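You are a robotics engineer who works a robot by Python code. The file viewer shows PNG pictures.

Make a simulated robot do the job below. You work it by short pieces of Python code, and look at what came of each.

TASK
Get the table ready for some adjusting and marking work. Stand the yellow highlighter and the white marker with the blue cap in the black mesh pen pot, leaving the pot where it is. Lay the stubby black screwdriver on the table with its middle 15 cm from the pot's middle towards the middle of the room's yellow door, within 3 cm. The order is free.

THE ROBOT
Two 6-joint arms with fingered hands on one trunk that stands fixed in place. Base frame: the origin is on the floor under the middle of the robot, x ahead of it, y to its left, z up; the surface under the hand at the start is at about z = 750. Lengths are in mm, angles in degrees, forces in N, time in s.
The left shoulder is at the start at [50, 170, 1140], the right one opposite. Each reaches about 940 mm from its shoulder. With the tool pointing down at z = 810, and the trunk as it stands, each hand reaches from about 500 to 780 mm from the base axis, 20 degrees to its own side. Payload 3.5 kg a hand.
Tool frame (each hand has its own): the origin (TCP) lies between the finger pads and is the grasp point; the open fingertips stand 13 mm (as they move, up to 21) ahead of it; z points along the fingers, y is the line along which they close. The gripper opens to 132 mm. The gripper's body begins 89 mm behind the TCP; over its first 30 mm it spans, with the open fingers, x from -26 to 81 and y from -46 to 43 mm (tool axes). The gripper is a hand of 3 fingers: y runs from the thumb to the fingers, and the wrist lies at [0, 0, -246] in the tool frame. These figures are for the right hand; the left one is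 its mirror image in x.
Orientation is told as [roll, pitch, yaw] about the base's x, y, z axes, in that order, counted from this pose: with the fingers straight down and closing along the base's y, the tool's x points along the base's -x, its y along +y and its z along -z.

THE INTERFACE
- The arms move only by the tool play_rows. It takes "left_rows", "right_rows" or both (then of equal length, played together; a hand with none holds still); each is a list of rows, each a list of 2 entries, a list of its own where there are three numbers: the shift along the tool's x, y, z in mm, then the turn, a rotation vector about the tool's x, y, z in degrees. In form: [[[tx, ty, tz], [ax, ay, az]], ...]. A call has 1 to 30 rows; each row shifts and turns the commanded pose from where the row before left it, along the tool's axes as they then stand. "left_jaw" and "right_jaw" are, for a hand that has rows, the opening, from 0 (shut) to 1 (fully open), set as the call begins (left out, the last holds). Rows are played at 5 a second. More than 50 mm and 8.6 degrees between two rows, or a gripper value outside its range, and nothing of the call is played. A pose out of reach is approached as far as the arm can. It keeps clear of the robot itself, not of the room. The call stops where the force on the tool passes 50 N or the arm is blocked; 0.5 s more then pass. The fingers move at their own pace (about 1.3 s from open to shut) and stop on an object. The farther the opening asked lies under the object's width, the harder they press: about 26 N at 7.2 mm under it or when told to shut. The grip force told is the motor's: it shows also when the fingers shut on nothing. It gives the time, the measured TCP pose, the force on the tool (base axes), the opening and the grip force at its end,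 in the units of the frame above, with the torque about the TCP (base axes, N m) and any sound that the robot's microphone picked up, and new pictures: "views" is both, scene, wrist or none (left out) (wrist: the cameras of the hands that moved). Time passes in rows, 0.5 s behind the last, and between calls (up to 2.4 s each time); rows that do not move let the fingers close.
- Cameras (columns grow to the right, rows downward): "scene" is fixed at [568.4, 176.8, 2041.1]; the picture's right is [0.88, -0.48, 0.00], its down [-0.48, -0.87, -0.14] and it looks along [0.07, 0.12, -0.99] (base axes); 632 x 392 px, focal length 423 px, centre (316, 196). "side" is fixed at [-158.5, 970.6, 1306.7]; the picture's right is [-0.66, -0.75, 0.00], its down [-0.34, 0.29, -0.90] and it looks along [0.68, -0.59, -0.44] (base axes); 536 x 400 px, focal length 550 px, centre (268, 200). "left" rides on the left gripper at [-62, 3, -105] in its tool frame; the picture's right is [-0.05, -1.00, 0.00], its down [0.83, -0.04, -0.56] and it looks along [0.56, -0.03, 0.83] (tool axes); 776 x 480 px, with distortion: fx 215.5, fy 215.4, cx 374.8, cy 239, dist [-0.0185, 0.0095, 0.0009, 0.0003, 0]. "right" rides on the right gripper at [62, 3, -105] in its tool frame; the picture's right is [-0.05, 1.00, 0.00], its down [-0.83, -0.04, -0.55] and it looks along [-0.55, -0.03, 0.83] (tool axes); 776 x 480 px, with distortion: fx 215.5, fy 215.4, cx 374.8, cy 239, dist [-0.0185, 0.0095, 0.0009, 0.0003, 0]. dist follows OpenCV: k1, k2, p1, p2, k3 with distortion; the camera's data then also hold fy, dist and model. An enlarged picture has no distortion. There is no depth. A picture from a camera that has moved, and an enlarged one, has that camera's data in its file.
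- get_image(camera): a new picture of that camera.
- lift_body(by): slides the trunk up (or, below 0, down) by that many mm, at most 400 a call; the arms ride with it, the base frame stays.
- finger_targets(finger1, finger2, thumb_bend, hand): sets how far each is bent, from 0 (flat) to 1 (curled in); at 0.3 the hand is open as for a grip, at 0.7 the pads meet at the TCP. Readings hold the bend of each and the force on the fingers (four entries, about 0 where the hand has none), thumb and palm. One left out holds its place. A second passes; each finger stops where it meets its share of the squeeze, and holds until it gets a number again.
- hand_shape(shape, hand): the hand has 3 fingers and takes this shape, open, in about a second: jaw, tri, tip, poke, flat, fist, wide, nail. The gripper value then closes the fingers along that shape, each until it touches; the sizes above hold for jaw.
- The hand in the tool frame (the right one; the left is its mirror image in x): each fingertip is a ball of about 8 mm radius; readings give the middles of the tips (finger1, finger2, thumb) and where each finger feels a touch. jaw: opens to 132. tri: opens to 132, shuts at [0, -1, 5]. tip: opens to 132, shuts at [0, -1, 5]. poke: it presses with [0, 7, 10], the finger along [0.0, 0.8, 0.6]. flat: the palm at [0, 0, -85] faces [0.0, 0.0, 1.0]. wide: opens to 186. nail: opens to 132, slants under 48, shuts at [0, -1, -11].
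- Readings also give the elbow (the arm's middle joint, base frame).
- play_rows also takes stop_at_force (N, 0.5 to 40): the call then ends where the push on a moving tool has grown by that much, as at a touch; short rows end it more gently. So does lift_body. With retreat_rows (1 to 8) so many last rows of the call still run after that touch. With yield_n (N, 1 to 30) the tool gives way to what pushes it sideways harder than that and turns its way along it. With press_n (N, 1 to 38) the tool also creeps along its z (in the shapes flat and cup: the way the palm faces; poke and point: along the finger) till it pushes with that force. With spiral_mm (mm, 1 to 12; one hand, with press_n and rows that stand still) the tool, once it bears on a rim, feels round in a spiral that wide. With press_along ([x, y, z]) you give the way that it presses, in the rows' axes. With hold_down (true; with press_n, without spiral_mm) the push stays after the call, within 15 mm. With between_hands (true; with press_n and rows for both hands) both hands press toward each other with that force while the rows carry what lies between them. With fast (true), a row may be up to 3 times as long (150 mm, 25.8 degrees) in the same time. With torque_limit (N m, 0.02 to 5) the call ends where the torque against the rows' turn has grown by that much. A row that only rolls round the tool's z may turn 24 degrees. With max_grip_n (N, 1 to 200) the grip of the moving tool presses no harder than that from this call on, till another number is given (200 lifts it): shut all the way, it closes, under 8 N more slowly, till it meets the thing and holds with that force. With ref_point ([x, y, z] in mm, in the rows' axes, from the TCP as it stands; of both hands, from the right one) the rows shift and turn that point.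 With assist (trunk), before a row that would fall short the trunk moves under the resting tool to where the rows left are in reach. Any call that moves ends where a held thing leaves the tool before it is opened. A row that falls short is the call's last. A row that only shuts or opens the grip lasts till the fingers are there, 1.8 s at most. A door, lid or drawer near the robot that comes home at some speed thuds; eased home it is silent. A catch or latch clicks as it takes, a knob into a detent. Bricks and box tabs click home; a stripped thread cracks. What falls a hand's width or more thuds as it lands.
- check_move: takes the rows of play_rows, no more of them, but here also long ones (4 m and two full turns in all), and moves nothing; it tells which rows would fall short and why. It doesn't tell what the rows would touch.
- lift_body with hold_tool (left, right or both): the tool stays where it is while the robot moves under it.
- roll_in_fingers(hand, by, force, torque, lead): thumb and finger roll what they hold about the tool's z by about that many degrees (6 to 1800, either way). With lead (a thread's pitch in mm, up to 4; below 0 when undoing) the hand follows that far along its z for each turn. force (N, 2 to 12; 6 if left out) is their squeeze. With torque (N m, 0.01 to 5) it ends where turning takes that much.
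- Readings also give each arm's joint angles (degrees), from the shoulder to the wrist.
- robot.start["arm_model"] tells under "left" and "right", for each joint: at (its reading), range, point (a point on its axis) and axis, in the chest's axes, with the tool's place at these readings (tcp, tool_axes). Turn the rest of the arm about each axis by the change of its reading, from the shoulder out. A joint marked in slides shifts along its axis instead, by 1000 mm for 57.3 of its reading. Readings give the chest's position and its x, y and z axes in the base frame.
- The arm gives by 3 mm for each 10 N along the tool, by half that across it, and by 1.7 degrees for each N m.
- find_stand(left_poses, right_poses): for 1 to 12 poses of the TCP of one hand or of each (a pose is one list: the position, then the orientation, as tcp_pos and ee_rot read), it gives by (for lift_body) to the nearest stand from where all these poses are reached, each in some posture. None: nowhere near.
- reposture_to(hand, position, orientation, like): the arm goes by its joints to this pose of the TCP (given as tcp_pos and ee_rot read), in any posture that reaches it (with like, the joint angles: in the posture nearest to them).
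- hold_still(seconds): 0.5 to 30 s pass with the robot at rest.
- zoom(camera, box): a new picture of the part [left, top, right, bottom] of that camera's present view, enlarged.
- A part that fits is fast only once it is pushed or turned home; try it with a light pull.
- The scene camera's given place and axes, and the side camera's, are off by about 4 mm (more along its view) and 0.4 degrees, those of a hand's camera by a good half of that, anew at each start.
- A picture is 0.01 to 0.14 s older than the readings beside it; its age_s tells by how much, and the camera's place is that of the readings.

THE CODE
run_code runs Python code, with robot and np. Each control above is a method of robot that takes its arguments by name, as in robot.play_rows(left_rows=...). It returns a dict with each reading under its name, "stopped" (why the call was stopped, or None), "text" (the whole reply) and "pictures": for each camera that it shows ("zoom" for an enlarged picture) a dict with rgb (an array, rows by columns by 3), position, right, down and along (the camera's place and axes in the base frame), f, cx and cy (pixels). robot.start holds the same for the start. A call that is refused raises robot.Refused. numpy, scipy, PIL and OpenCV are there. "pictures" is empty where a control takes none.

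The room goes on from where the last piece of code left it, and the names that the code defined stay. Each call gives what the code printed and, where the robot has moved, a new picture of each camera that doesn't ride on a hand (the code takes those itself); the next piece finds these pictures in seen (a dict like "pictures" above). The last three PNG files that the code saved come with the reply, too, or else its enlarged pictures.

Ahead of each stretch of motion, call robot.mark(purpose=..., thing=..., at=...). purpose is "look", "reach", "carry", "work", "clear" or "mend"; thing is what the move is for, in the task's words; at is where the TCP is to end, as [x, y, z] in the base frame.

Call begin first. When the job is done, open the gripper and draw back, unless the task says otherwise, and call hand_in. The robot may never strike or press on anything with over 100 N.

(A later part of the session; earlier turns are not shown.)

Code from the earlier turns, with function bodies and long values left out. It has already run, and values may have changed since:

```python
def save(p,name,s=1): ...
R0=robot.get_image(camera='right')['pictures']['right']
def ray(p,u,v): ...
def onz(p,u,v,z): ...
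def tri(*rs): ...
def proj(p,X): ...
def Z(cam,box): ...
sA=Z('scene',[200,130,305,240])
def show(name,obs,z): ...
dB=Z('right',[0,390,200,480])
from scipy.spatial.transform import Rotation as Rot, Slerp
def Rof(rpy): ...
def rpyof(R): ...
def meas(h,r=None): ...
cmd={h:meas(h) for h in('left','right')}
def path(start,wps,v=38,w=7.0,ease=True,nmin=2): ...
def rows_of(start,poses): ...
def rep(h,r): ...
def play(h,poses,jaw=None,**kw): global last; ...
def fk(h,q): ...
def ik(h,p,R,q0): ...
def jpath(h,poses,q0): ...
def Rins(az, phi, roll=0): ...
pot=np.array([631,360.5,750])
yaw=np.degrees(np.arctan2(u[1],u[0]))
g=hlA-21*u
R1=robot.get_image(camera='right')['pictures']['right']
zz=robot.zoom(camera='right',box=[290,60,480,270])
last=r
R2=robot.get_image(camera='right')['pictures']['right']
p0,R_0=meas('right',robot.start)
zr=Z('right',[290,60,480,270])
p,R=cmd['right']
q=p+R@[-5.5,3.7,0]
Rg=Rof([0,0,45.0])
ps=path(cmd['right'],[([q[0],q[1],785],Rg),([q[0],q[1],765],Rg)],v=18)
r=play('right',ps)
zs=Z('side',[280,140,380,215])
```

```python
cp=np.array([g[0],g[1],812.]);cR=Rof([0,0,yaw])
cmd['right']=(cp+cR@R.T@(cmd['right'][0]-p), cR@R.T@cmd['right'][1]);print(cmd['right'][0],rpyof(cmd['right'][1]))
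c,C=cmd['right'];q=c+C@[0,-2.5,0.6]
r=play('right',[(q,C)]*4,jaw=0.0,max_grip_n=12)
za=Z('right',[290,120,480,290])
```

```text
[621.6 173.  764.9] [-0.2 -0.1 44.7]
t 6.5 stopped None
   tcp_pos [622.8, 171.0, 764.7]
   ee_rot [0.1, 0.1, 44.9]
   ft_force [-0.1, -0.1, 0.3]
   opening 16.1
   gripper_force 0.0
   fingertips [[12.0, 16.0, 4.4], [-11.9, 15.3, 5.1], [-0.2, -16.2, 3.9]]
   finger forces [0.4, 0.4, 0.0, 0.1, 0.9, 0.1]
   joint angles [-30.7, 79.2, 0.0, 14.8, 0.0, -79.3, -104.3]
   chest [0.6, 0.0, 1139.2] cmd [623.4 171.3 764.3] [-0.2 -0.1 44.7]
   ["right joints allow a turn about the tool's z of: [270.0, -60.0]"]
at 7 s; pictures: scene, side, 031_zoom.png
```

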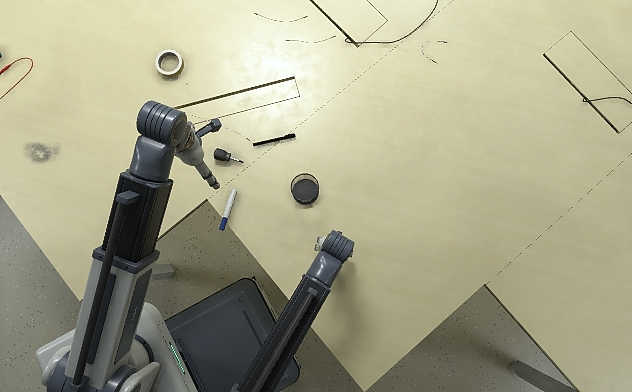

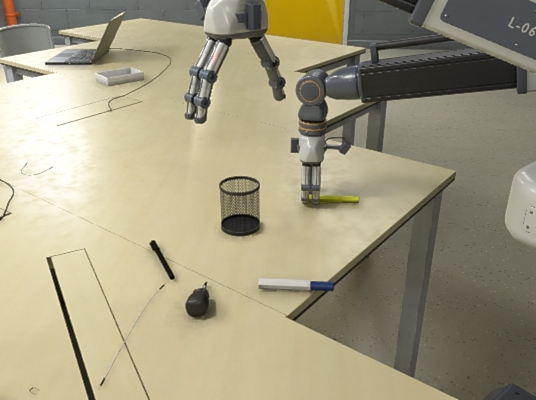

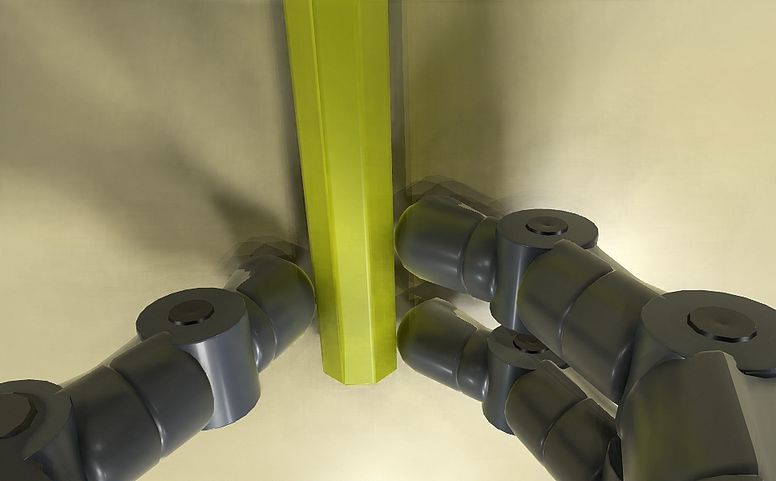

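```python
r=robot.hold_still(seconds=0.5);last=r;rep('right',r)
tipR=np.array([110.,0,6.3])
az=41.5;ea=np.array([np.cos(np.radians(az)),np.sin(np.radians(az)),0]);el=np.array([-ea[1],ea[0],0]);ez=np.array([0,0,1.])
Ri=Rins(az,25)
pre=pot+0*ea-8*el+122*ez-Ri@tipR
c,C=cmd['right']
ps=path(cmd['right'],[(c+[0,0,35],C),([635,235,930],Rof([0,-35,43])),(pre,Ri)],v=34,w=6.5)
for p_,R_ in ps: b=p_+R_@tipR;print(p_,b,round(np.linalg.norm((b-pot)[:2])))
print(jpath('right',ps,last['right_joint angles'])[::2])
print(robot.check_move(right_rows=rows_of(cmd['right'],ps))['text'])
```

```text
t 7.0 stopped None
   tcp_pos [622.8, 171.0, 764.7]
   ee_rot [0.1, 0.1, 44.9]
   ft_force [-0.5, -1.2, 0.7]
   opening 13.3
   gripper_force 11.6
   fingertips [[11.7, 14.0, 4.4], [-12.4, 13.8, 5.2], [-0.5, -14.0, 4.2]]
   finger forces [3.9, 4.0, 0.1, 0.0, 7.9, 0.1]
   joint angles [-30.7, 79.2, 0.0, 14.8, 0.0, -79.3, -104.3]
   chest [0.6, 0.0, 1139.1] cmd [623.4 171.3 764.3] [-0.2 -0.1 44.7]
   []
[623.4 171.3 775.5] [545.3  93.9 769. ] 280
[623.4 171.3 798.4] [545.3  93.9 791.9] 280
[623.9 173.9 826.1] [546.3  97.7 808.3] 276
[625.2 181.4 852.8] [549.  107.4 823.6] 266
[627.2 192.8 877.8] [553.3 121.7 837.5] 251
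[629.7 206.8 900.2] [559.  139.5 849.2] 232
[632.7 222.6 918.8] [565.9 159.7 857.8] 211
[635.8 239.1 933. ] [573.8 181.4 862.6] 188
[640.2 260.6 945.3] [583.8 208.5 866.2] 159
[646.1 287.9 956.2] [595.9 242.  869.5] 124
[652.7 317.9 964.8] [609.  278.3 871.7] 85
[659.5 348.4 970.7] [622.1 314.9 872.6] 46
[664.4 370.7 973.5] [631.7 341.5 872.4] 19
[666.8 381.5 974.4] [636.3 354.5 872. ] 8
[[ -30.9   79.9    0.    14.8   -0.2  -79.8 -103.8]
 [ -30.5   83.8    0.    13.1    1.2  -78.  -104.1]
 [ -30.8   87.3    0.    10.8    4.1  -69.6 -103.8]
 [ -32.1   89.1    0.     9.2    6.4  -59.4 -103. ]
 [ -34.3   88.6    0.     8.4    7.7  -46.7 -101.5]
 [ -38.    86.8    0.     9.     6.   -32.7  -97.4]
 [ -41.3   84.6    0.    10.4    0.7  -21.4  -90.7]]
every row is in reach
right fingertips at the last pose, as now bent (base frame): [[657.0, 391.0, 962.0], [664.0, 397.0, 984.0], [678.0, 373.0, 973.0]]
at 7 s; pictures: scene, side
```

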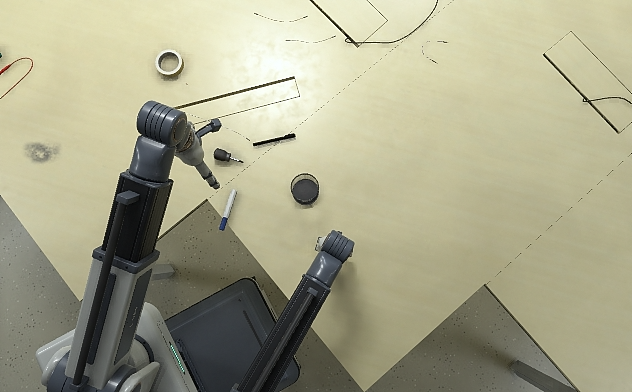

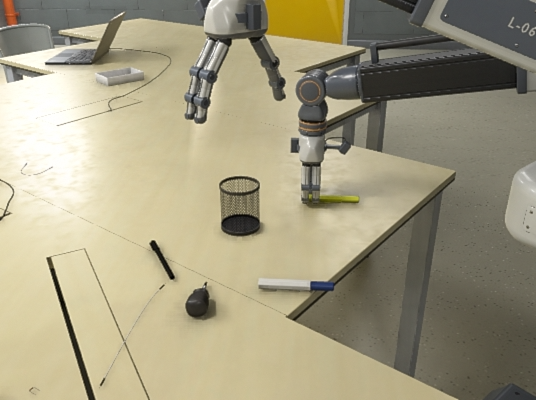

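```python
finR=pot-20*ea-12*el+15*ez-Ri@tipR
robot.mark(purpose='carry',thing='yellow highlighter',at=finR.round(0).tolist())
r=play('right',ps)
R3=robot.get_image(camera='right')['pictures']['right'];save(R3,'r.png',1.4)
zs=Z('side',[180,90,330,245]);save(zs,'s.png',1.6)
zc=Z('scene',[270,150,350,230]);save(zc,'c.png',1.4)
```

```text
t 10.9 stopped None
   tcp_pos [667.9, 379.4, 972.6]
   ee_rot [-0.3, -65.0, 41.7]
   ft_force [-0.3, 0.4, 0.1]
   opening 13.2
   gripper_force 12.6
   fingertips [[11.7, 14.0, 4.4], [-12.4, 13.8, 5.2], [-0.5, -14.0, 4.2]]
   finger forces [5.2, 5.4, 0.0, 0.0, 10.7, 0.0]
   joint angles [-41.6, 84.1, 0.0, 10.6, -0.1, -19.0, -90.0]
   chest [0.5, 0.1, 1139.1] cmd [666.8 381.5 974.4] [  0.  -65.   41.5]
   ["right joints allow a turn about the tool's z of: [260.0, -80.0]"]
at 11 s; pictures: scene, side, r.png, s.png, c.png
```

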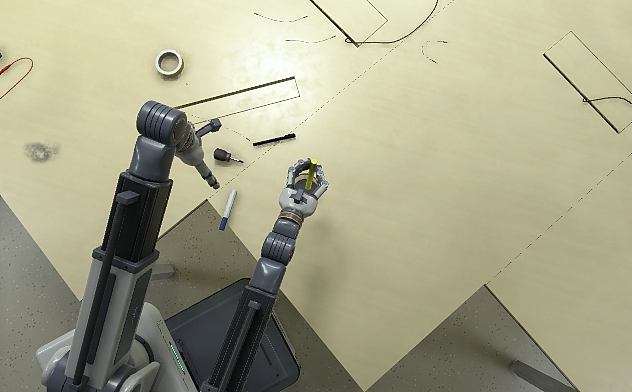

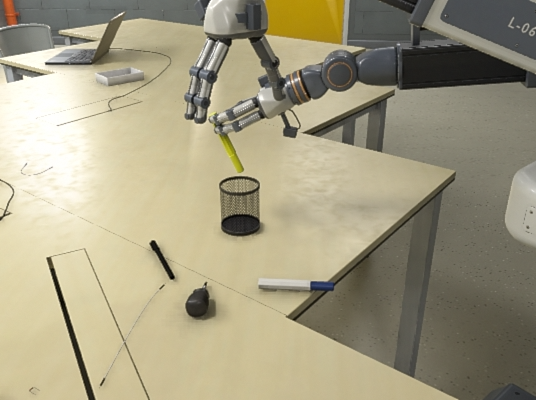

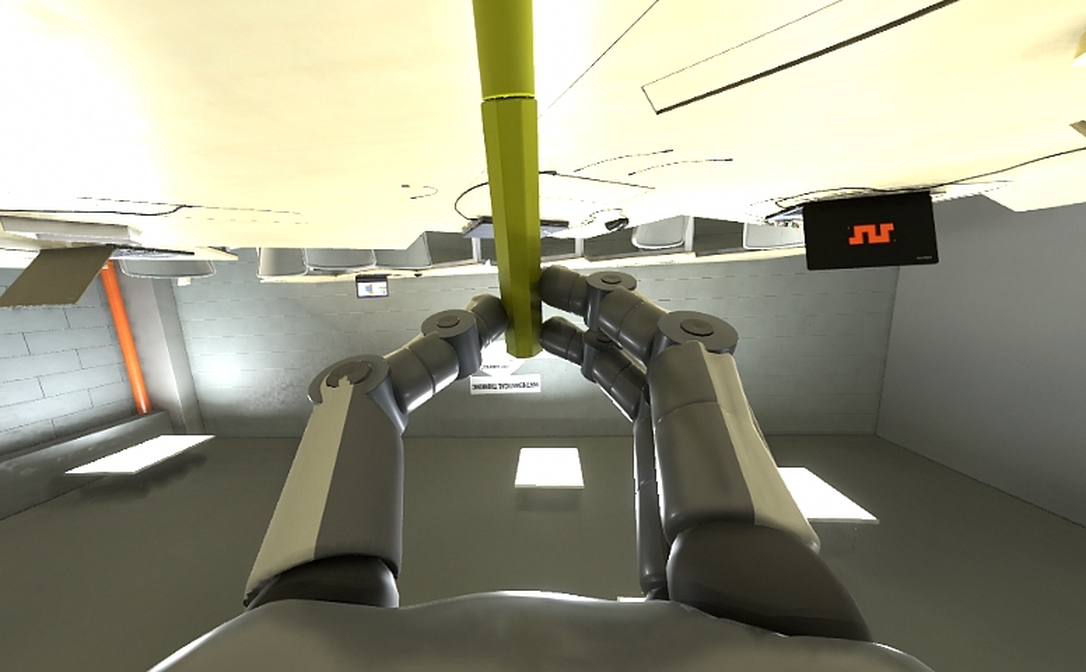

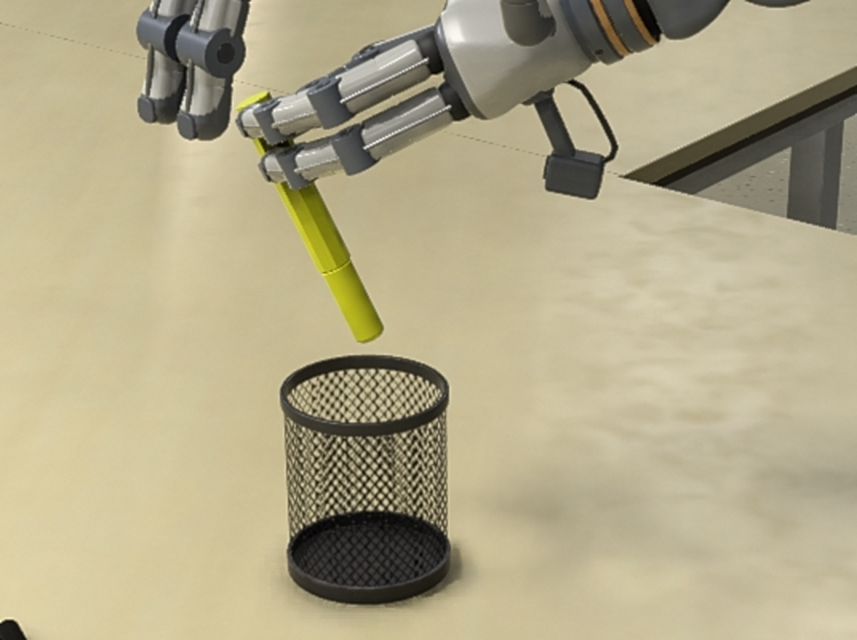

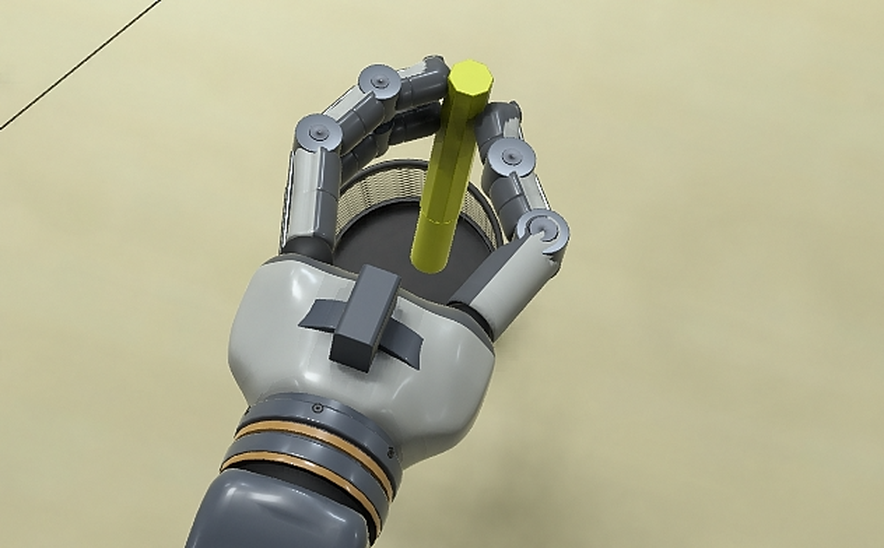

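```python
b,e=tri(ray(zs,370/1.6,334/1.6),ray(zc,429/1.4,259/1.4));t,e2=tri(ray(zs,252/1.6,101/1.6),ray(zc,471/1.4,78/1.4))
potT,e3=tri(ray(zs,365/1.6,391/1.6),ray(sA,502.5,204));potB,e4=tri(ray(zs,370/1.6,562/1.6),ray(sA,505,221))
p,R=meas('right')
print(b,e,t,e2,np.linalg.norm(t-b),'pred',p+R@tipR);print(potT,e3,potB,e4)
print('rel',(b-potT)@ea,(b-potT)@el,(b-potT)[2],'dir',(t-b)@ea,(t-b)@el,(t-b)[2])
print('in tool',R.T@(b-p),R.T@(t-p))
```

```text
[637.9 350.3 871.9] [0.1, 0.1] [677.3 385.6 986.5] [0.1, 0.1] 126.1784243672543 pred [637.5 352.2 870.2]
[631.8 359.5 846.6] [0.5, 0.5] [631.4 359.7 752.2] [0.7, 0.7]
rel -1.490266349874906 -10.92361887009448 25.349548700400874 dir 52.84389446060632 0.34676635759778335 114.57921865300204
in tool [108.9  -1.7   4.7] [-17.3  -1.6   4.2]
at 11 s; pictures: none, as the robot has not moved
```

```python
def ontool(cam,u_,v_,x,p,R):
    o,d=ray(cam,u_,v_);o=R.T@(o-p);d=R.T@d;return o+d*(x-o[0])/d[0]
J=[ontool(zc,a/1.4,b_/1.4,-22,p,R) for a,b_ in[(380,82),(318,133),(305,245)]]
JT=[ontool(zc,a/1.4,b_/1.4,-11,p,R) for a,b_ in[(511,157),(542,232),(470,320)]]
print(J,JT)
def handpts(dy=0,mirror=1):
    pts=[]
    F=[np.array([0,14,5.]),np.r_[0,J[0][1:]],np.r_[0,J[1][1:]],np.r_[0,J[2][1:]]]
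    T=[np.array([0,-14,4.]),np.r_[0,JT[0][1:]],np.r_[0,JT[1][1:]],np.r_[0,JT[2][1:]]]
    for ch,xs,sg in((F,(12,-12),1),(T,(0,),-1)):
        for x in xs:
            for i in range(3):
                for s in np.linspace(0,1,8):
                    k=1-(i+s)/3
                    pts.append((ch[i]*(1-s)+ch[i+1]*s+[x,sg*dy*k,0],[8+3*s,11.5,12][i]))
    return pts
def rimclear(p,R,dy):
    m=1e9
    for q,rad in handpts(dy):
        X=p+R@q-potT;m=min(m,np.hypot(np.hypot(X[0],X[1])-39.5,X[2]+1)-rad-1.5)
    return round(m,1)
for dz in(104,108,112):
    d=-18.5*ea-1*el-dz*ez
    print(dz,[rimclear(p+d,R,dy) for dy in(0,5,9)],[rimclear(p+d+s*(-0.5*ea+0.87*ez),R,7) for s in(10,20,40)])
```

```text
[array([-22. ,  28.3, -14.8]), array([-22. ,  41.5, -45.5]), array([-22. ,  29.3, -92.6])] [array([-11. , -25.9, -19. ]), array([-11. , -46.5, -45.9]), array([-11. , -34. , -91.9])]
104 [np.float64(11.0), np.float64(9.8), np.float64(8.2)] [np.float64(17.8), np.float64(26.0), np.float64(41.3)]
108 [np.float64(8.5), np.float64(7.9), np.float64(6.3)] [np.float64(15.3), np.float64(22.3), np.float64(37.4)]
112 [np.float64(4.6), np.float64(3.9), np.float64(4.1)] [np.float64(12.2), np.float64(18.8), np.float64(33.5)]
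at 11 s; pictures: none, as the robot has not moved
```

```python
c,C=cmd['right']
fin=c-18.5*ea+0*el-109*ez
ps=path(cmd['right'],[(fin,C)],v=20)
r=play('right',ps)
zs=Z('side',[190,130,310,245]);save(zs,'s.png',1.6)
zc=Z('scene',[270,150,350,230]);save(zc,'c.png',1.4)
```

```text
t 13.0 stopped None
   tcp_pos [651.7, 364.7, 866.1]
   ee_rot [-0.3, -65.0, 41.7]
   ft_force [0.9, 0.0, 0.9]
   opening 13.2
   gripper_force 12.5
   fingertips [[11.7, 14.0, 4.4], [-12.4, 13.8, 5.2], [-0.5, -14.0, 4.2]]
   finger forces [5.3, 5.5, 0.0, 0.0, 10.7, 0.0]
   joint angles [-41.7, 73.8, 0.0, 10.6, -0.4, -8.7, -89.6]
   chest [0.5, 0.1, 1139.2] cmd [653.  369.3 865.4] [  0.  -65.   41.5]
   ["right joints allow a turn about the tool's z of: [260.0, -80.0]"]
at 13 s; pictures: scene, side, s.png, c.png
```

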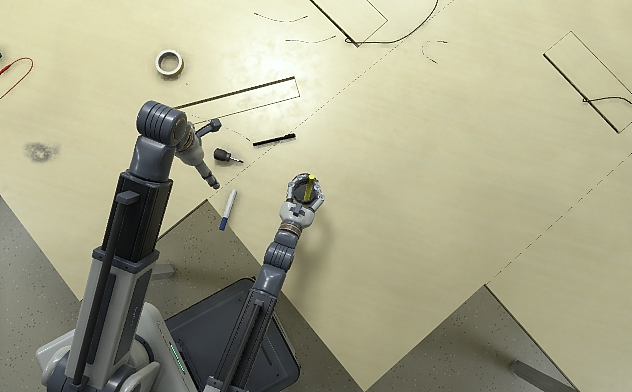

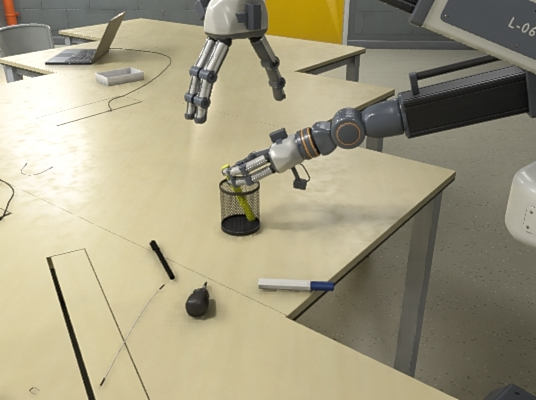

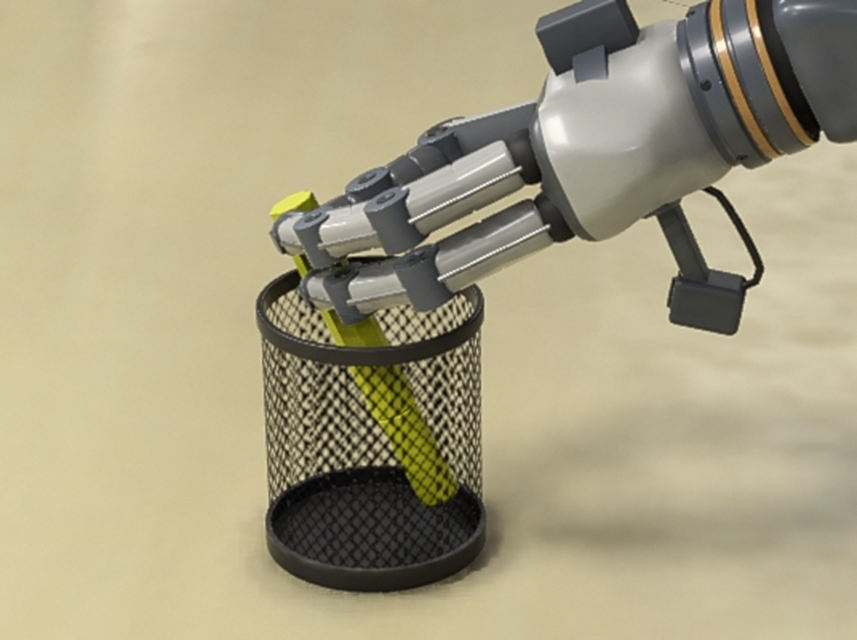

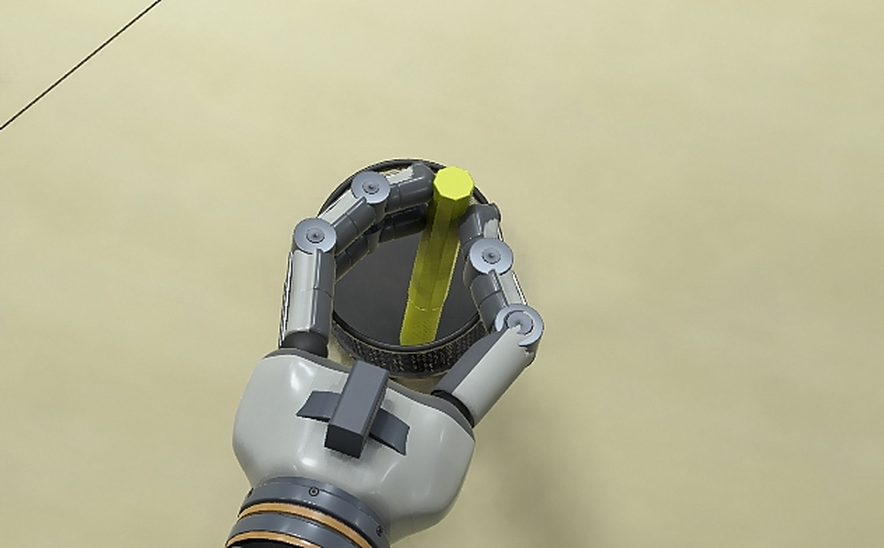

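```python
c,C=cmd['right']
park=np.array([615.,75,985]);Rp=Rins(23.5,45)
ps=[(c,C)]*4+path(cmd['right'],[(c+45*(-0.6*ea+0.8*ez),C),([615,260,960],Rins(37,32)),(park,Rp)],v=36)
print(jpath('right',ps,last['right_joint angles'])[::2])
ck=robot.check_move(right_rows=rows_of(cmd['right'],ps))['text'];print(ck)
assert 'every row is in reach' in ck
robot.mark(purpose='clear',thing='yellow highlighter',at=park.tolist())
r=play('right',ps,jaw=0.2)
zs=Z('side',[190,130,310,245]);save(zs,'s.png',1.6)
zc=Z('scene',[270,150,350,230]);save(zc,'c.png',1.4)
```

```text
[[-42.   73.8  -0.   10.9  -2.8  -8.8 -87.1]
 [-42.   73.8  -0.   10.9  -2.8  -8.8 -87.1]
 [-42.1  74.5  -0.   10.4  -3.3  -9.5 -86.4]
 [-41.6  78.5  -0.    7.9  -3.8 -15.3 -85.8]
 [-38.7  83.3   0.    5.4  -1.8 -24.1 -87.9]
 [-34.4  86.9   0.    3.6  -1.4 -32.6 -87.9]
 [-29.5  90.1   0.    2.3  -1.  -40.5 -88.2]
 [-24.6  92.1   0.    1.5  -0.2 -46.4 -89.6]]
every row is in reach
right fingertips at the last pose, as now bent (base frame): [[605.0, 85.0, 974.0], [621.0, 92.0, 991.0], [624.0, 62.0, 983.0]]
t 18.2 stopped None
   tcp_pos [615.3, 74.5, 986.6]
   ee_rot [0.0, -45.0, 23.9]
   ft_force [-0.8, 0.3, -0.5]
   opening 26.8
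   gripper_force 0.1
   fingertips [[11.4, 20.9, 5.6], [-12.5, 21.3, 5.0], [0.0, -22.0, 4.2]]
   finger forces [0.0, 0.1, 0.0, 0.0, 0.1, 0.0]
   joint angles [-23.2, 92.9, 0.0, 1.2, 0.6, -47.8, -90.8]
   chest [0.4, -0.3, 1139.1] cmd [615.  75. 985.] [  0.  -45.   23.5]
   ["right joints allow a turn about the tool's z of: [260.0, -80.0]"]
at 18 s; pictures: scene, side, s.png, c.png
```

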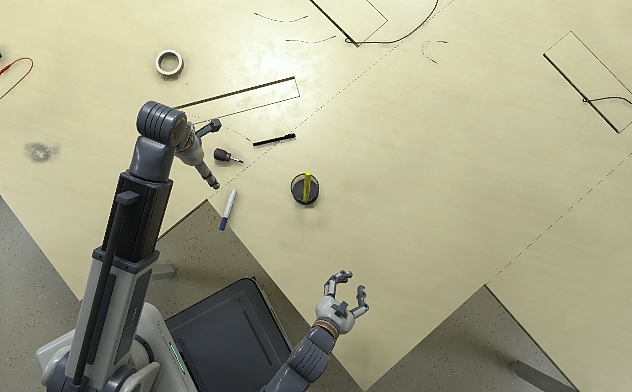

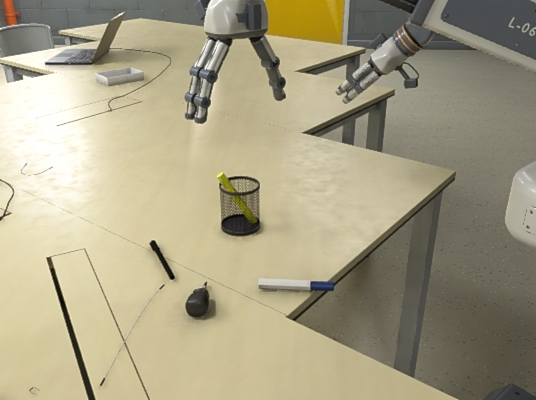

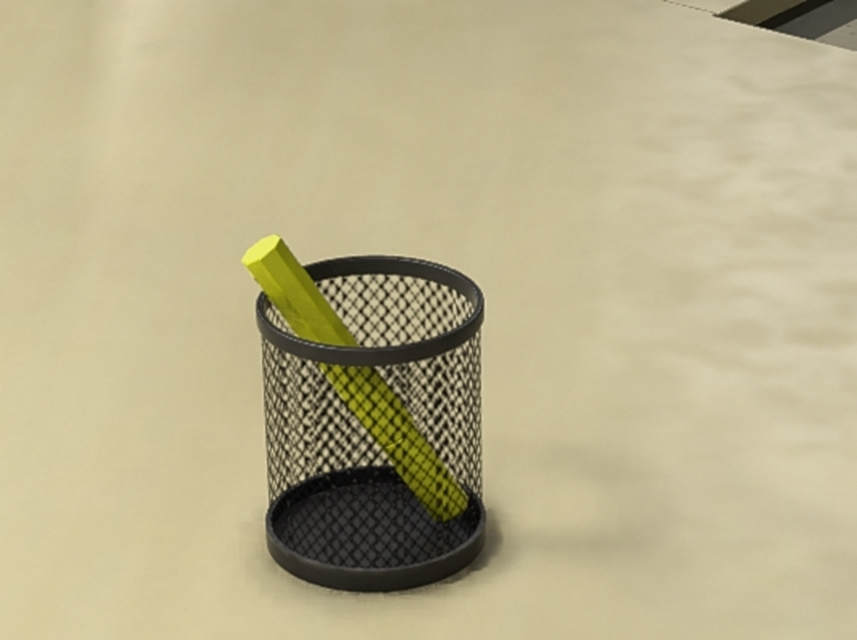

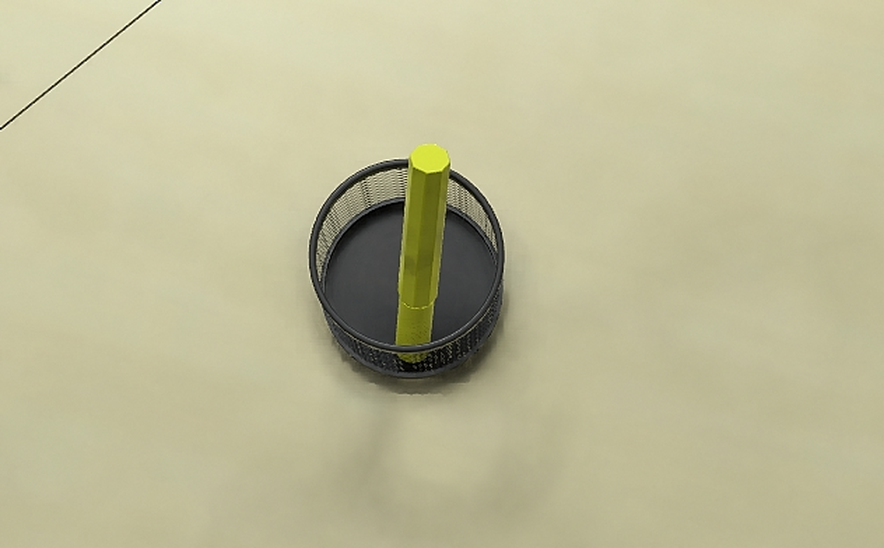

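```python
hT,e=tri(ray(zs,262/1.6,250/1.6),ray(zc,430/1.4,159/1.4));hB,e2=tri(ray(zs,452/1.6,511/1.6),ray(zc,413/1.4,350/1.4))
print(hT-potT,e,hB-potT,e2,np.linalg.norm(hT-hB))
mA=np.array([442.5,472.5,759.5]);mB=np.array([352.5,382,759.5])
u=(mA-mB)/np.linalg.norm(mA-mB);yaw=np.degrees(np.arctan2(u[1],u[0]));g=mA-19*u;print(g,yaw)
Rg=Rof([0,0,yaw])
ps=path(cmd['left'],[([g[0]+2,g[1]+6,900],Rof([0,0,yaw-5])),([g[0],g[1],812],Rg)])
ck=robot.check_move(left_rows=rows_of(cmd['left'],ps))['text'];print(ck)
assert 'every row is in reach' in ck
robot.mark(purpose='reach',thing='white marker with the blue cap',at=[round(float(g[0])),round(float(g[1])),765])
r=play('left',ps,jaw=0.32)
zl=Z('left',[280,60,470,270])
zs=Z('side',[230,220,350,310])
dA=Z('side',[190,0,370,70])
p,R=meas('left')
for t in last['left_fingertips']: print(proj(zl,p+R@t),proj(zs,p+R@t))
```

```text
[26.5 27.7 20.5] [0.4, 0.4] [-13.4 -25.4 -88. ] [0.6, 0.6] 127.24557917448584
[429.1 459.  759.5] 45.15871366471847
every row is in reach
left fingertips at the last pose, as now bent (base frame): [[384.0, 519.0, 808.0], [367.0, 502.0, 808.0], [481.0, 406.0, 809.0]]
t 21.5 stopped None
   tcp_pos [426.4, 460.0, 814.3]
   ee_rot [0.1, 0.1, 45.1]
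   ft_force [-0.2, 0.0, -0.2]
   opening 43.1
   gripper_force 0.1
   fingertips [[-11.6, 29.2, 5.0], [11.6, 29.4, 4.9], [0.0, -30.3, 4.4]]
   finger forces [0.1, 0.0, 0.0, 0.1, 0.1, 0.1]
   joint angles [37.6, 80.7, 0.0, 3.5, -0.1, -80.9, 97.5]
   chest [0.4, -0.3, 1139.2] cmd [429.1 459.  812. ] [ 0.   0.  45.2]
   ["left joints allow a turn about the tool's z of: [270.0, -70.0]"]
[274.1 328.2] [137.6 221.9]
[279.8 407.7] [201.  224.3]
[507.8 381.7] [179.8 136.1]
at 22 s; pictures: scene, side, 052_zoom.png, 053_zoom.png, 054_zoom.png
```

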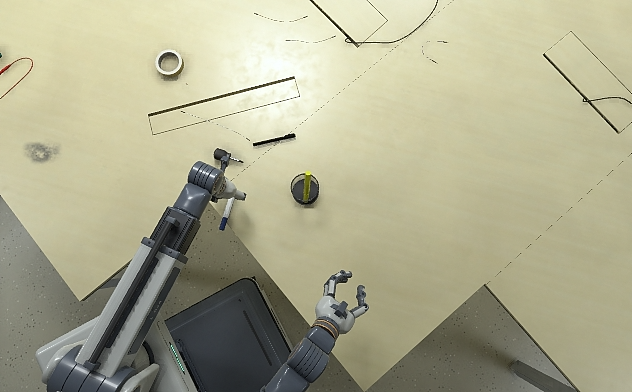

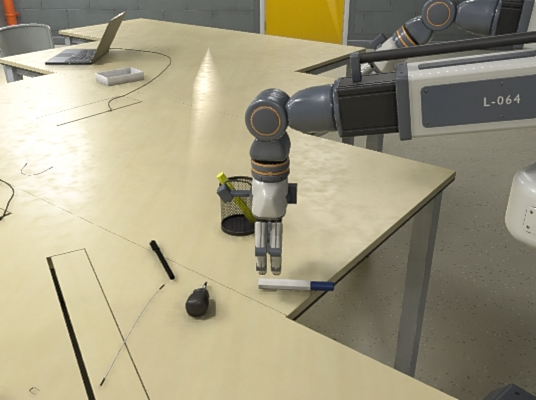

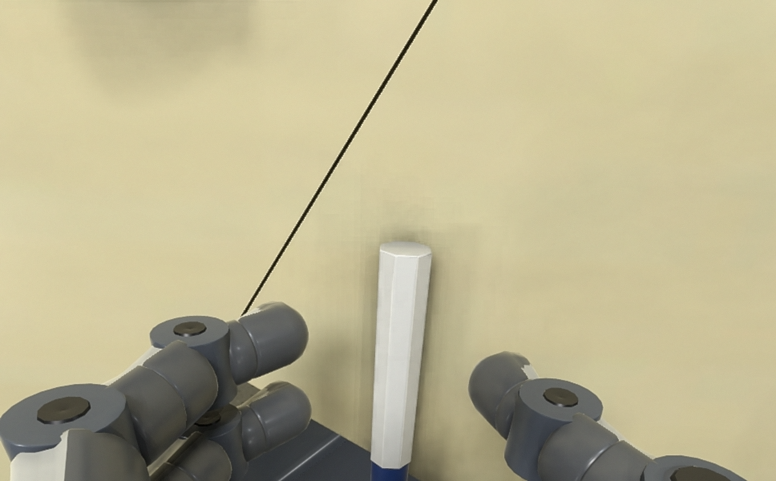

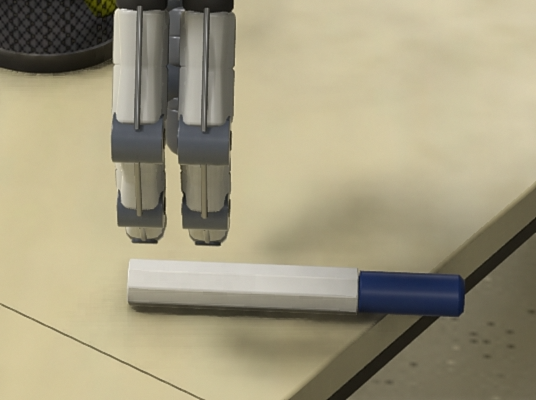

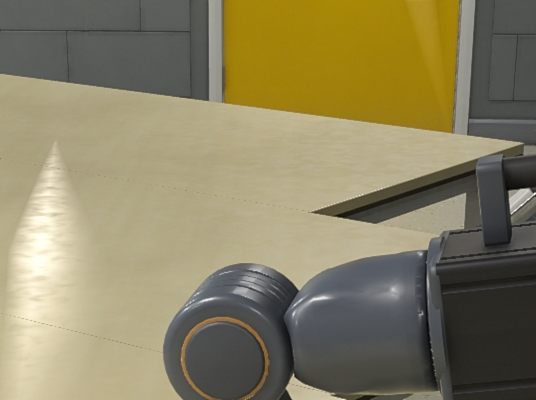

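```python
for uv,z in[((405,248),759.5),((391,466),766)]:
    X=onz(zl,*uv,z);print(X,R.T@(X-p))
dc=onz(dB,401,229,0)[:2];wd=(onz(dB,604,269,0)-onz(dB,0,148,0))[:2];wd/=np.linalg.norm(wd)
E=[]
for uv in[(224,50),(457,60)]:
    o,d=ray(dA,*uv);s=np.linalg.solve(np.c_[d[:2],-wd],dc-o[:2]);E.append(o[:2]+s[0]*d[:2])
door=(E[0]+E[1])/2;ud=(door-potT[:2])/np.linalg.norm(door-potT[:2])
print(E,np.linalg.norm(E[0]-E[1]),door,np.degrees(np.arctan2(ud[1],ud[0])),potT[:2]+150*ud)
```

```text
[442.2 470.7 759.5] [-18.8  -3.7  54.8]
[381.6 409.5 766. ] [67.3 -4.1 48.4]
[array([ 5063.6, -3524.5]), array([ 4412.7, -4198.3])] 936.840082951444 [ 4738.1 -3861.4] -45.7881320093649 [736.4 252. ]
at 22 s; pictures: none, as the robot has not moved
```

```python
q=np.array([429.6,456.2])
ps=path(cmd['left'],[([q[0],q[1],785],Rg),([q[0],q[1],764.3],Rg)],v=18)
r=play('left',ps)
zl=Z('left',[280,120,470,330])
zs=Z('side',[230,230,350,320])
```

```text
t 22.9 stopped None
   tcp_pos [429.2, 457.1, 763.7]
   ee_rot [0.1, 0.2, 45.1]
   ft_force [-0.3, 0.4, 0.8]
   opening 43.1
   gripper_force 0.0
   fingertips [[-11.6, 29.2, 5.0], [11.6, 29.4, 4.9], [0.0, -30.3, 4.4]]
   finger forces [0.0, 0.1, 0.0, 0.0, 0.0, 0.1]
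   joint angles [37.1, 75.0, 0.0, 4.1, -0.1, -75.2, 98.0]
   chest [0.4, -0.3, 1139.2] cmd [429.6 456.2 764.3] [ 0.   0.  45.2]
   ["left joints allow a turn about the tool's z of: [270.0, -70.0]"]
at 23 s; pictures: scene, side, 057_zoom.png, 058_zoom.png
```

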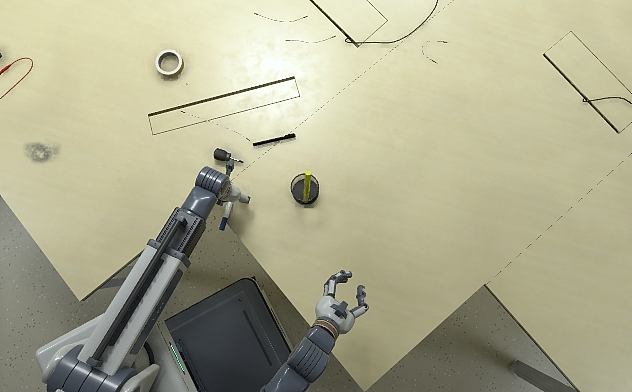

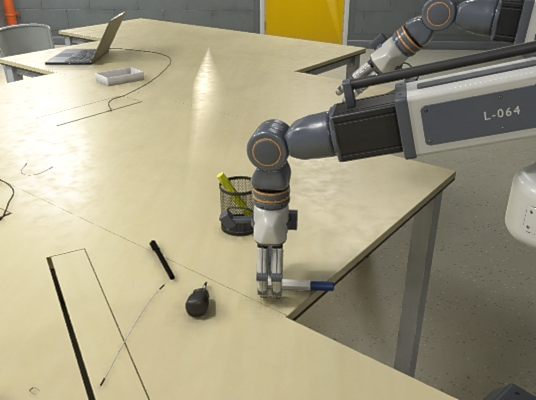

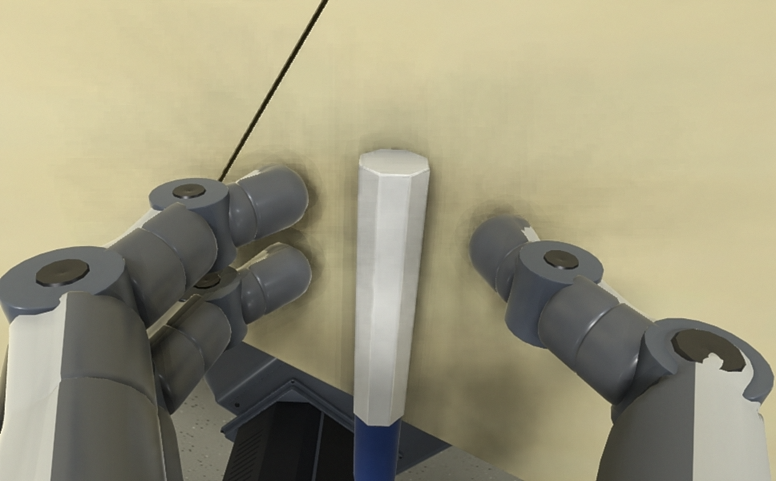

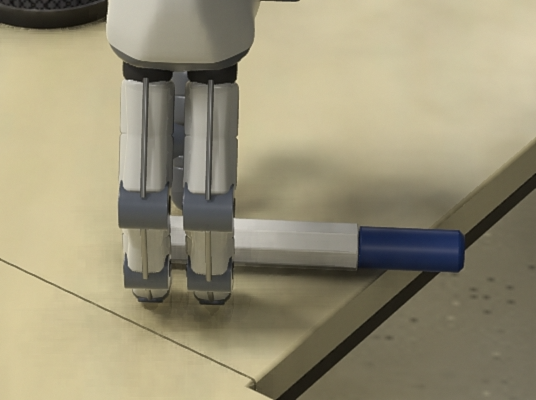

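```python
c,C=cmd['left']
r=play('left',[(c+[0,0,0.3],C)]*6,jaw=0.0,max_grip_n=12)
zl=Z('left',[280,120,470,330])
tipL=np.array([108.5,0,4.6])
ha=(hT-hB)*[1,1,0];ha/=np.linalg.norm(ha);hn=np.array([-ha[1],ha[0],0]);azL=np.degrees(np.arctan2(-hn[1],-hn[0]));print(azL,(hT-potT)@hn,(hB-potT)@hn)
RiL=Rins(azL,5)
def segd(X,A,B):
    t=np.clip((X-A)@(B-A)/((B-A)@(B-A)),0,1);return np.linalg.norm(X-A-t*(B-A))
def hlclear(p,R,dy): return round(min(segd(p+R@q,hB,hT)-rad-8.4 for q,rad in handpts(dy)),1)
def penclear(p,R):
    S=[p+R@[x,0,4.6] for x in np.linspace(-19,108.5,40)]
    return round(min(segd(X,hB,hT) for X in S)-17.7,1), round(37.5-9.4-max([np.linalg.norm((X-potT)[:2]) for X in S if X[2]<potT[2]]+[0]),1)
for al,n_,h_ in[(-5,23,-82),(-8,23,-82),(-8,22,-80),(-10,22,-82)]:
    P=potT+al*ha+n_*hn+h_*ez-RiL@tipL
    print(al,n_,h_,P,'rim',rimclear(P,RiL,1),rimclear(P,RiL,7),'hl',hlclear(P,RiL,1),hlclear(P,RiL,7),'pen',penclear(P,RiL))
preL=potT-8*ha+20*hn+30*ez-RiL@tipL
c,C=cmd['left']
mid=Slerp([0,1],Rot.from_matrix([C,RiL]))(0.5).as_matrix()
ps=path(cmd['left'],[(c+[0,0,35],C),([530,455,935],mid),(preL,RiL)],v=34,w=7.2)
for p_,R_ in ps: b=p_+R_@tipL;print(p_,b,round(np.linalg.norm((b-pot)[:2])))
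print(jpath('left',ps,last['left_joint angles']))
print(robot.check_move(left_rows=rows_of(cmd['left'],ps))['text'])
```

```text
t 25.9 stopped None
   tcp_pos [428.3, 456.3, 765.8]
   ee_rot [0.1, 0.1, 45.1]
   ft_force [0.4, 0.0, -0.6]
   opening 15.8
   gripper_force 11.8
   fingertips [[-11.7, 14.4, 5.1], [11.8, 15.3, 5.0], [-0.4, -14.9, 3.1]]
   finger forces [5.0, 4.9, 0.1, 0.0, 9.8, 0.0]
   joint angles [37.1, 75.1, 0.0, 4.1, -0.1, -75.2, 98.1]
   chest [0.4, -0.3, 1139.1] cmd [429.6 456.2 764.6] [ 0.   0.  45.2]
   ["left joints allow a turn about the tool's z of: [270.0, -70.0]"]
-36.86856124027959 -4.54097186618936 -4.54097186618936
-5 23 -82 [614.3 366.4 873.1] rim 3.9 4.4 hl 11.4 7.9 pen (np.float64(6.7), np.float64(4.6))
-8 23 -82 [612.5 364.  873.1] rim 3.8 4.0 hl 13.4 9.6 pen (np.float64(7.1), np.float64(3.7))
-8 22 -80 [613.3 363.4 875.1] rim 5.8 5.9 hl 13.6 9.6 pen (np.float64(6.3), np.float64(4.7))
-10 22 -82 [612.1 361.8 873.1] rim 3.9 3.8 hl 14.1 10.1 pen (np.float64(6.4), np.float64(3.9))
[429.6 456.2 776.2] [353.1 379.3 771.6] 279
[429.6 456.2 799.8] [353.  379.3 795.2] 279
[432.7 456.2 823.3] [351.7 385.  810.2] 280
[441.  456.1 844.8] [356.9 390.9 823.2] 276
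[453.2 456.  864.6] [367.3 397.  834. ] 266
[468.2 455.9 882.4] [381.7 403.3 843. ] 253
[484.5 455.7 898.4] [398.9 409.6 850.1] 237
[501.1 455.5 912.5] [417.6 415.7 855.4] 220
[516.5 455.3 924.6] [436.6 421.7 859.2] 204
[529.7 455.  934.7] [454.4 427.5 861.4] 189
[541.  452.8 943.7] [471.6 431.  863.1] 174
[552.1 447.  952.4] [489.7 430.4 865.1] 158
[563.1 437.9 960.6] [508.6 426.2 867.4] 139
[573.8 426.3 967.9] [528.1 418.8 869.7] 118
[584.2 412.5 974.3] [548.1 408.6 871.9] 96
[594.5 397.  979.4] [568.4 396.2 873.9] 72
[604.5 380.5 983. ] [589.  381.9 875.5] 47
[611.5 368.2 984.6] [603.8 370.7 876.3] 29
[614.9 362.2 985.1] [611.  365.1 876.6] 21
[[ 37.1  76.1   0.    4.    0.  -76.1  98.1]
 [ 37.1  78.8   0.    3.7   0.  -78.8  98. ]
 [ 38.6  81.1   0.    2.5   3.5 -76.5  91.8]
 [ 39.9  83.1   0.    1.7   7.6 -74.5  85.5]
 [ 41.1  84.7   0.    1.2  12.2 -72.6  79.3]
 [ 42.2  86.    0.    1.   17.2 -70.7  72.9]
 [ 43.2  86.7   0.    1.   22.7 -69.1  66.3]
 [ 44.2  86.9   0.    1.2  28.6 -67.6  59.3]
 [ 45.2  86.7   0.    1.4  35.  -66.5  51.8]
 [ 46.3  86.    0.    1.8  41.6 -66.   43.8]
 [ 47.3  85.1   0.    2.1  48.4 -66.1  35.7]
 [ 47.8  83.9   0.    2.4  55.  -66.7  27.9]
 [ 47.8  82.7   0.    2.8  61.3 -67.8  20.3]
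 [ 47.5  81.3   0.    3.2  67.4 -69.2  13. ]
 [ 46.8  79.8   0.    3.7  73.1 -71.    6. ]
 [ 45.7  78.3   0.    4.2  78.3 -73.1  -0.8]
 [ 44.4  76.7   0.    4.9  83.2 -75.6  -7.4]
 [ 43.3  75.6  -0.    5.4  86.3 -77.6 -12. ]
 [ 42.7  75.   -0.    5.7  87.8 -78.7 -14.2]]
every row is in reach
left fingertips at the last pose, as now bent (base frame): [[627.0, 369.0, 997.0], [626.0, 371.0, 973.0], [607.0, 348.0, 986.0]]
at 26 s; pictures: scene, side, 061_zoom.png
```

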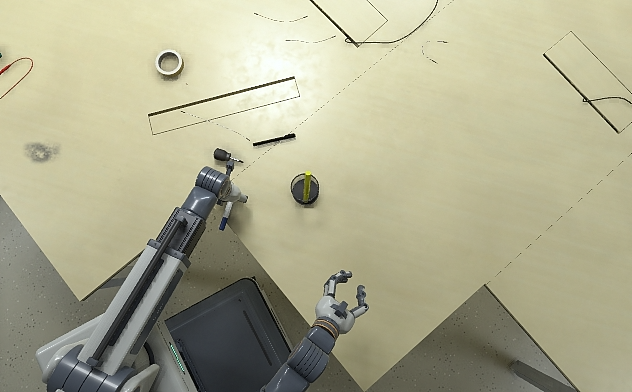

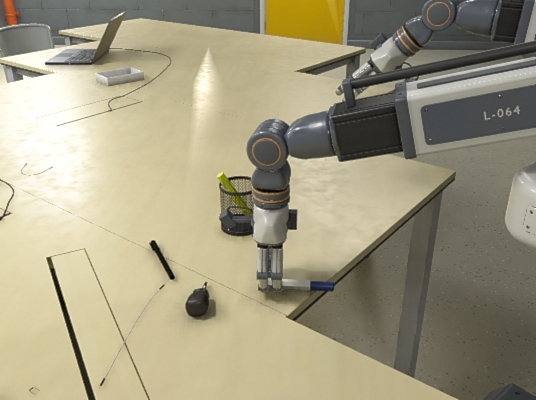

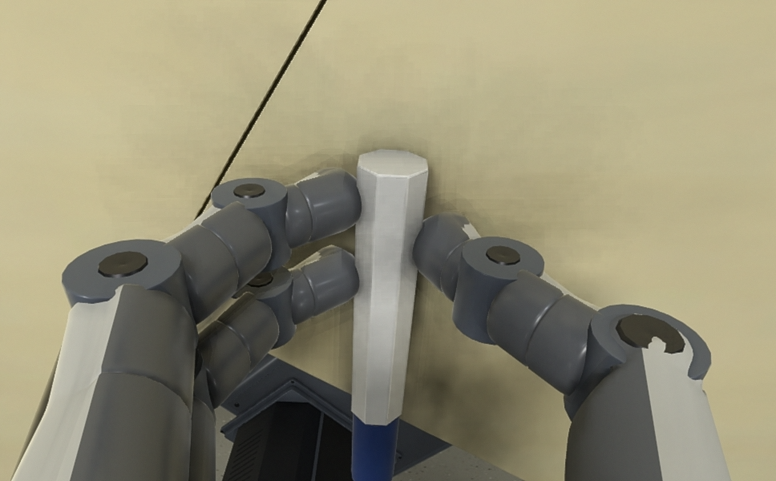

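```python
robot.mark(purpose='carry',thing='white marker with the blue cap',at=[614,364,874])
r=play('left',ps)
L3=robot.get_image(camera='left')['pictures']['left']
zl=Z('left',[230,130,520,430]);save(zl,'l.png',1.4)
zs=Z('side',[180,90,330,245]);save(zs,'s.png',1.6)
zc=Z('scene',[270,150,350,230]);save(zc,'c.png',1.4)
```

```text
t 30.6 stopped None
   tcp_pos [612.8, 360.4, 986.0]
   ee_rot [2.2, -85.2, -39.1]
   ft_force [0.2, 0.4, 0.2]
   opening 15.9
   gripper_force 12.2
   fingertips [[-11.7, 14.4, 5.1], [11.5, 13.7, 4.8], [-0.4, -14.9, 3.1]]
   finger forces [4.8, 4.7, 0.0, 0.0, 9.5, 0.0]
   joint angles [42.7, 75.1, 0.0, 5.4, 88.0, -78.7, -14.5]
   chest [0.4, -0.3, 1139.1] cmd [614.9 362.2 985.1] [  0.  -85.  -36.9]
   ["left joints allow a turn about the tool's z of: [150.0, -180.0]"]
at 31 s; pictures: scene, side, l.png, s.png, c.png
```

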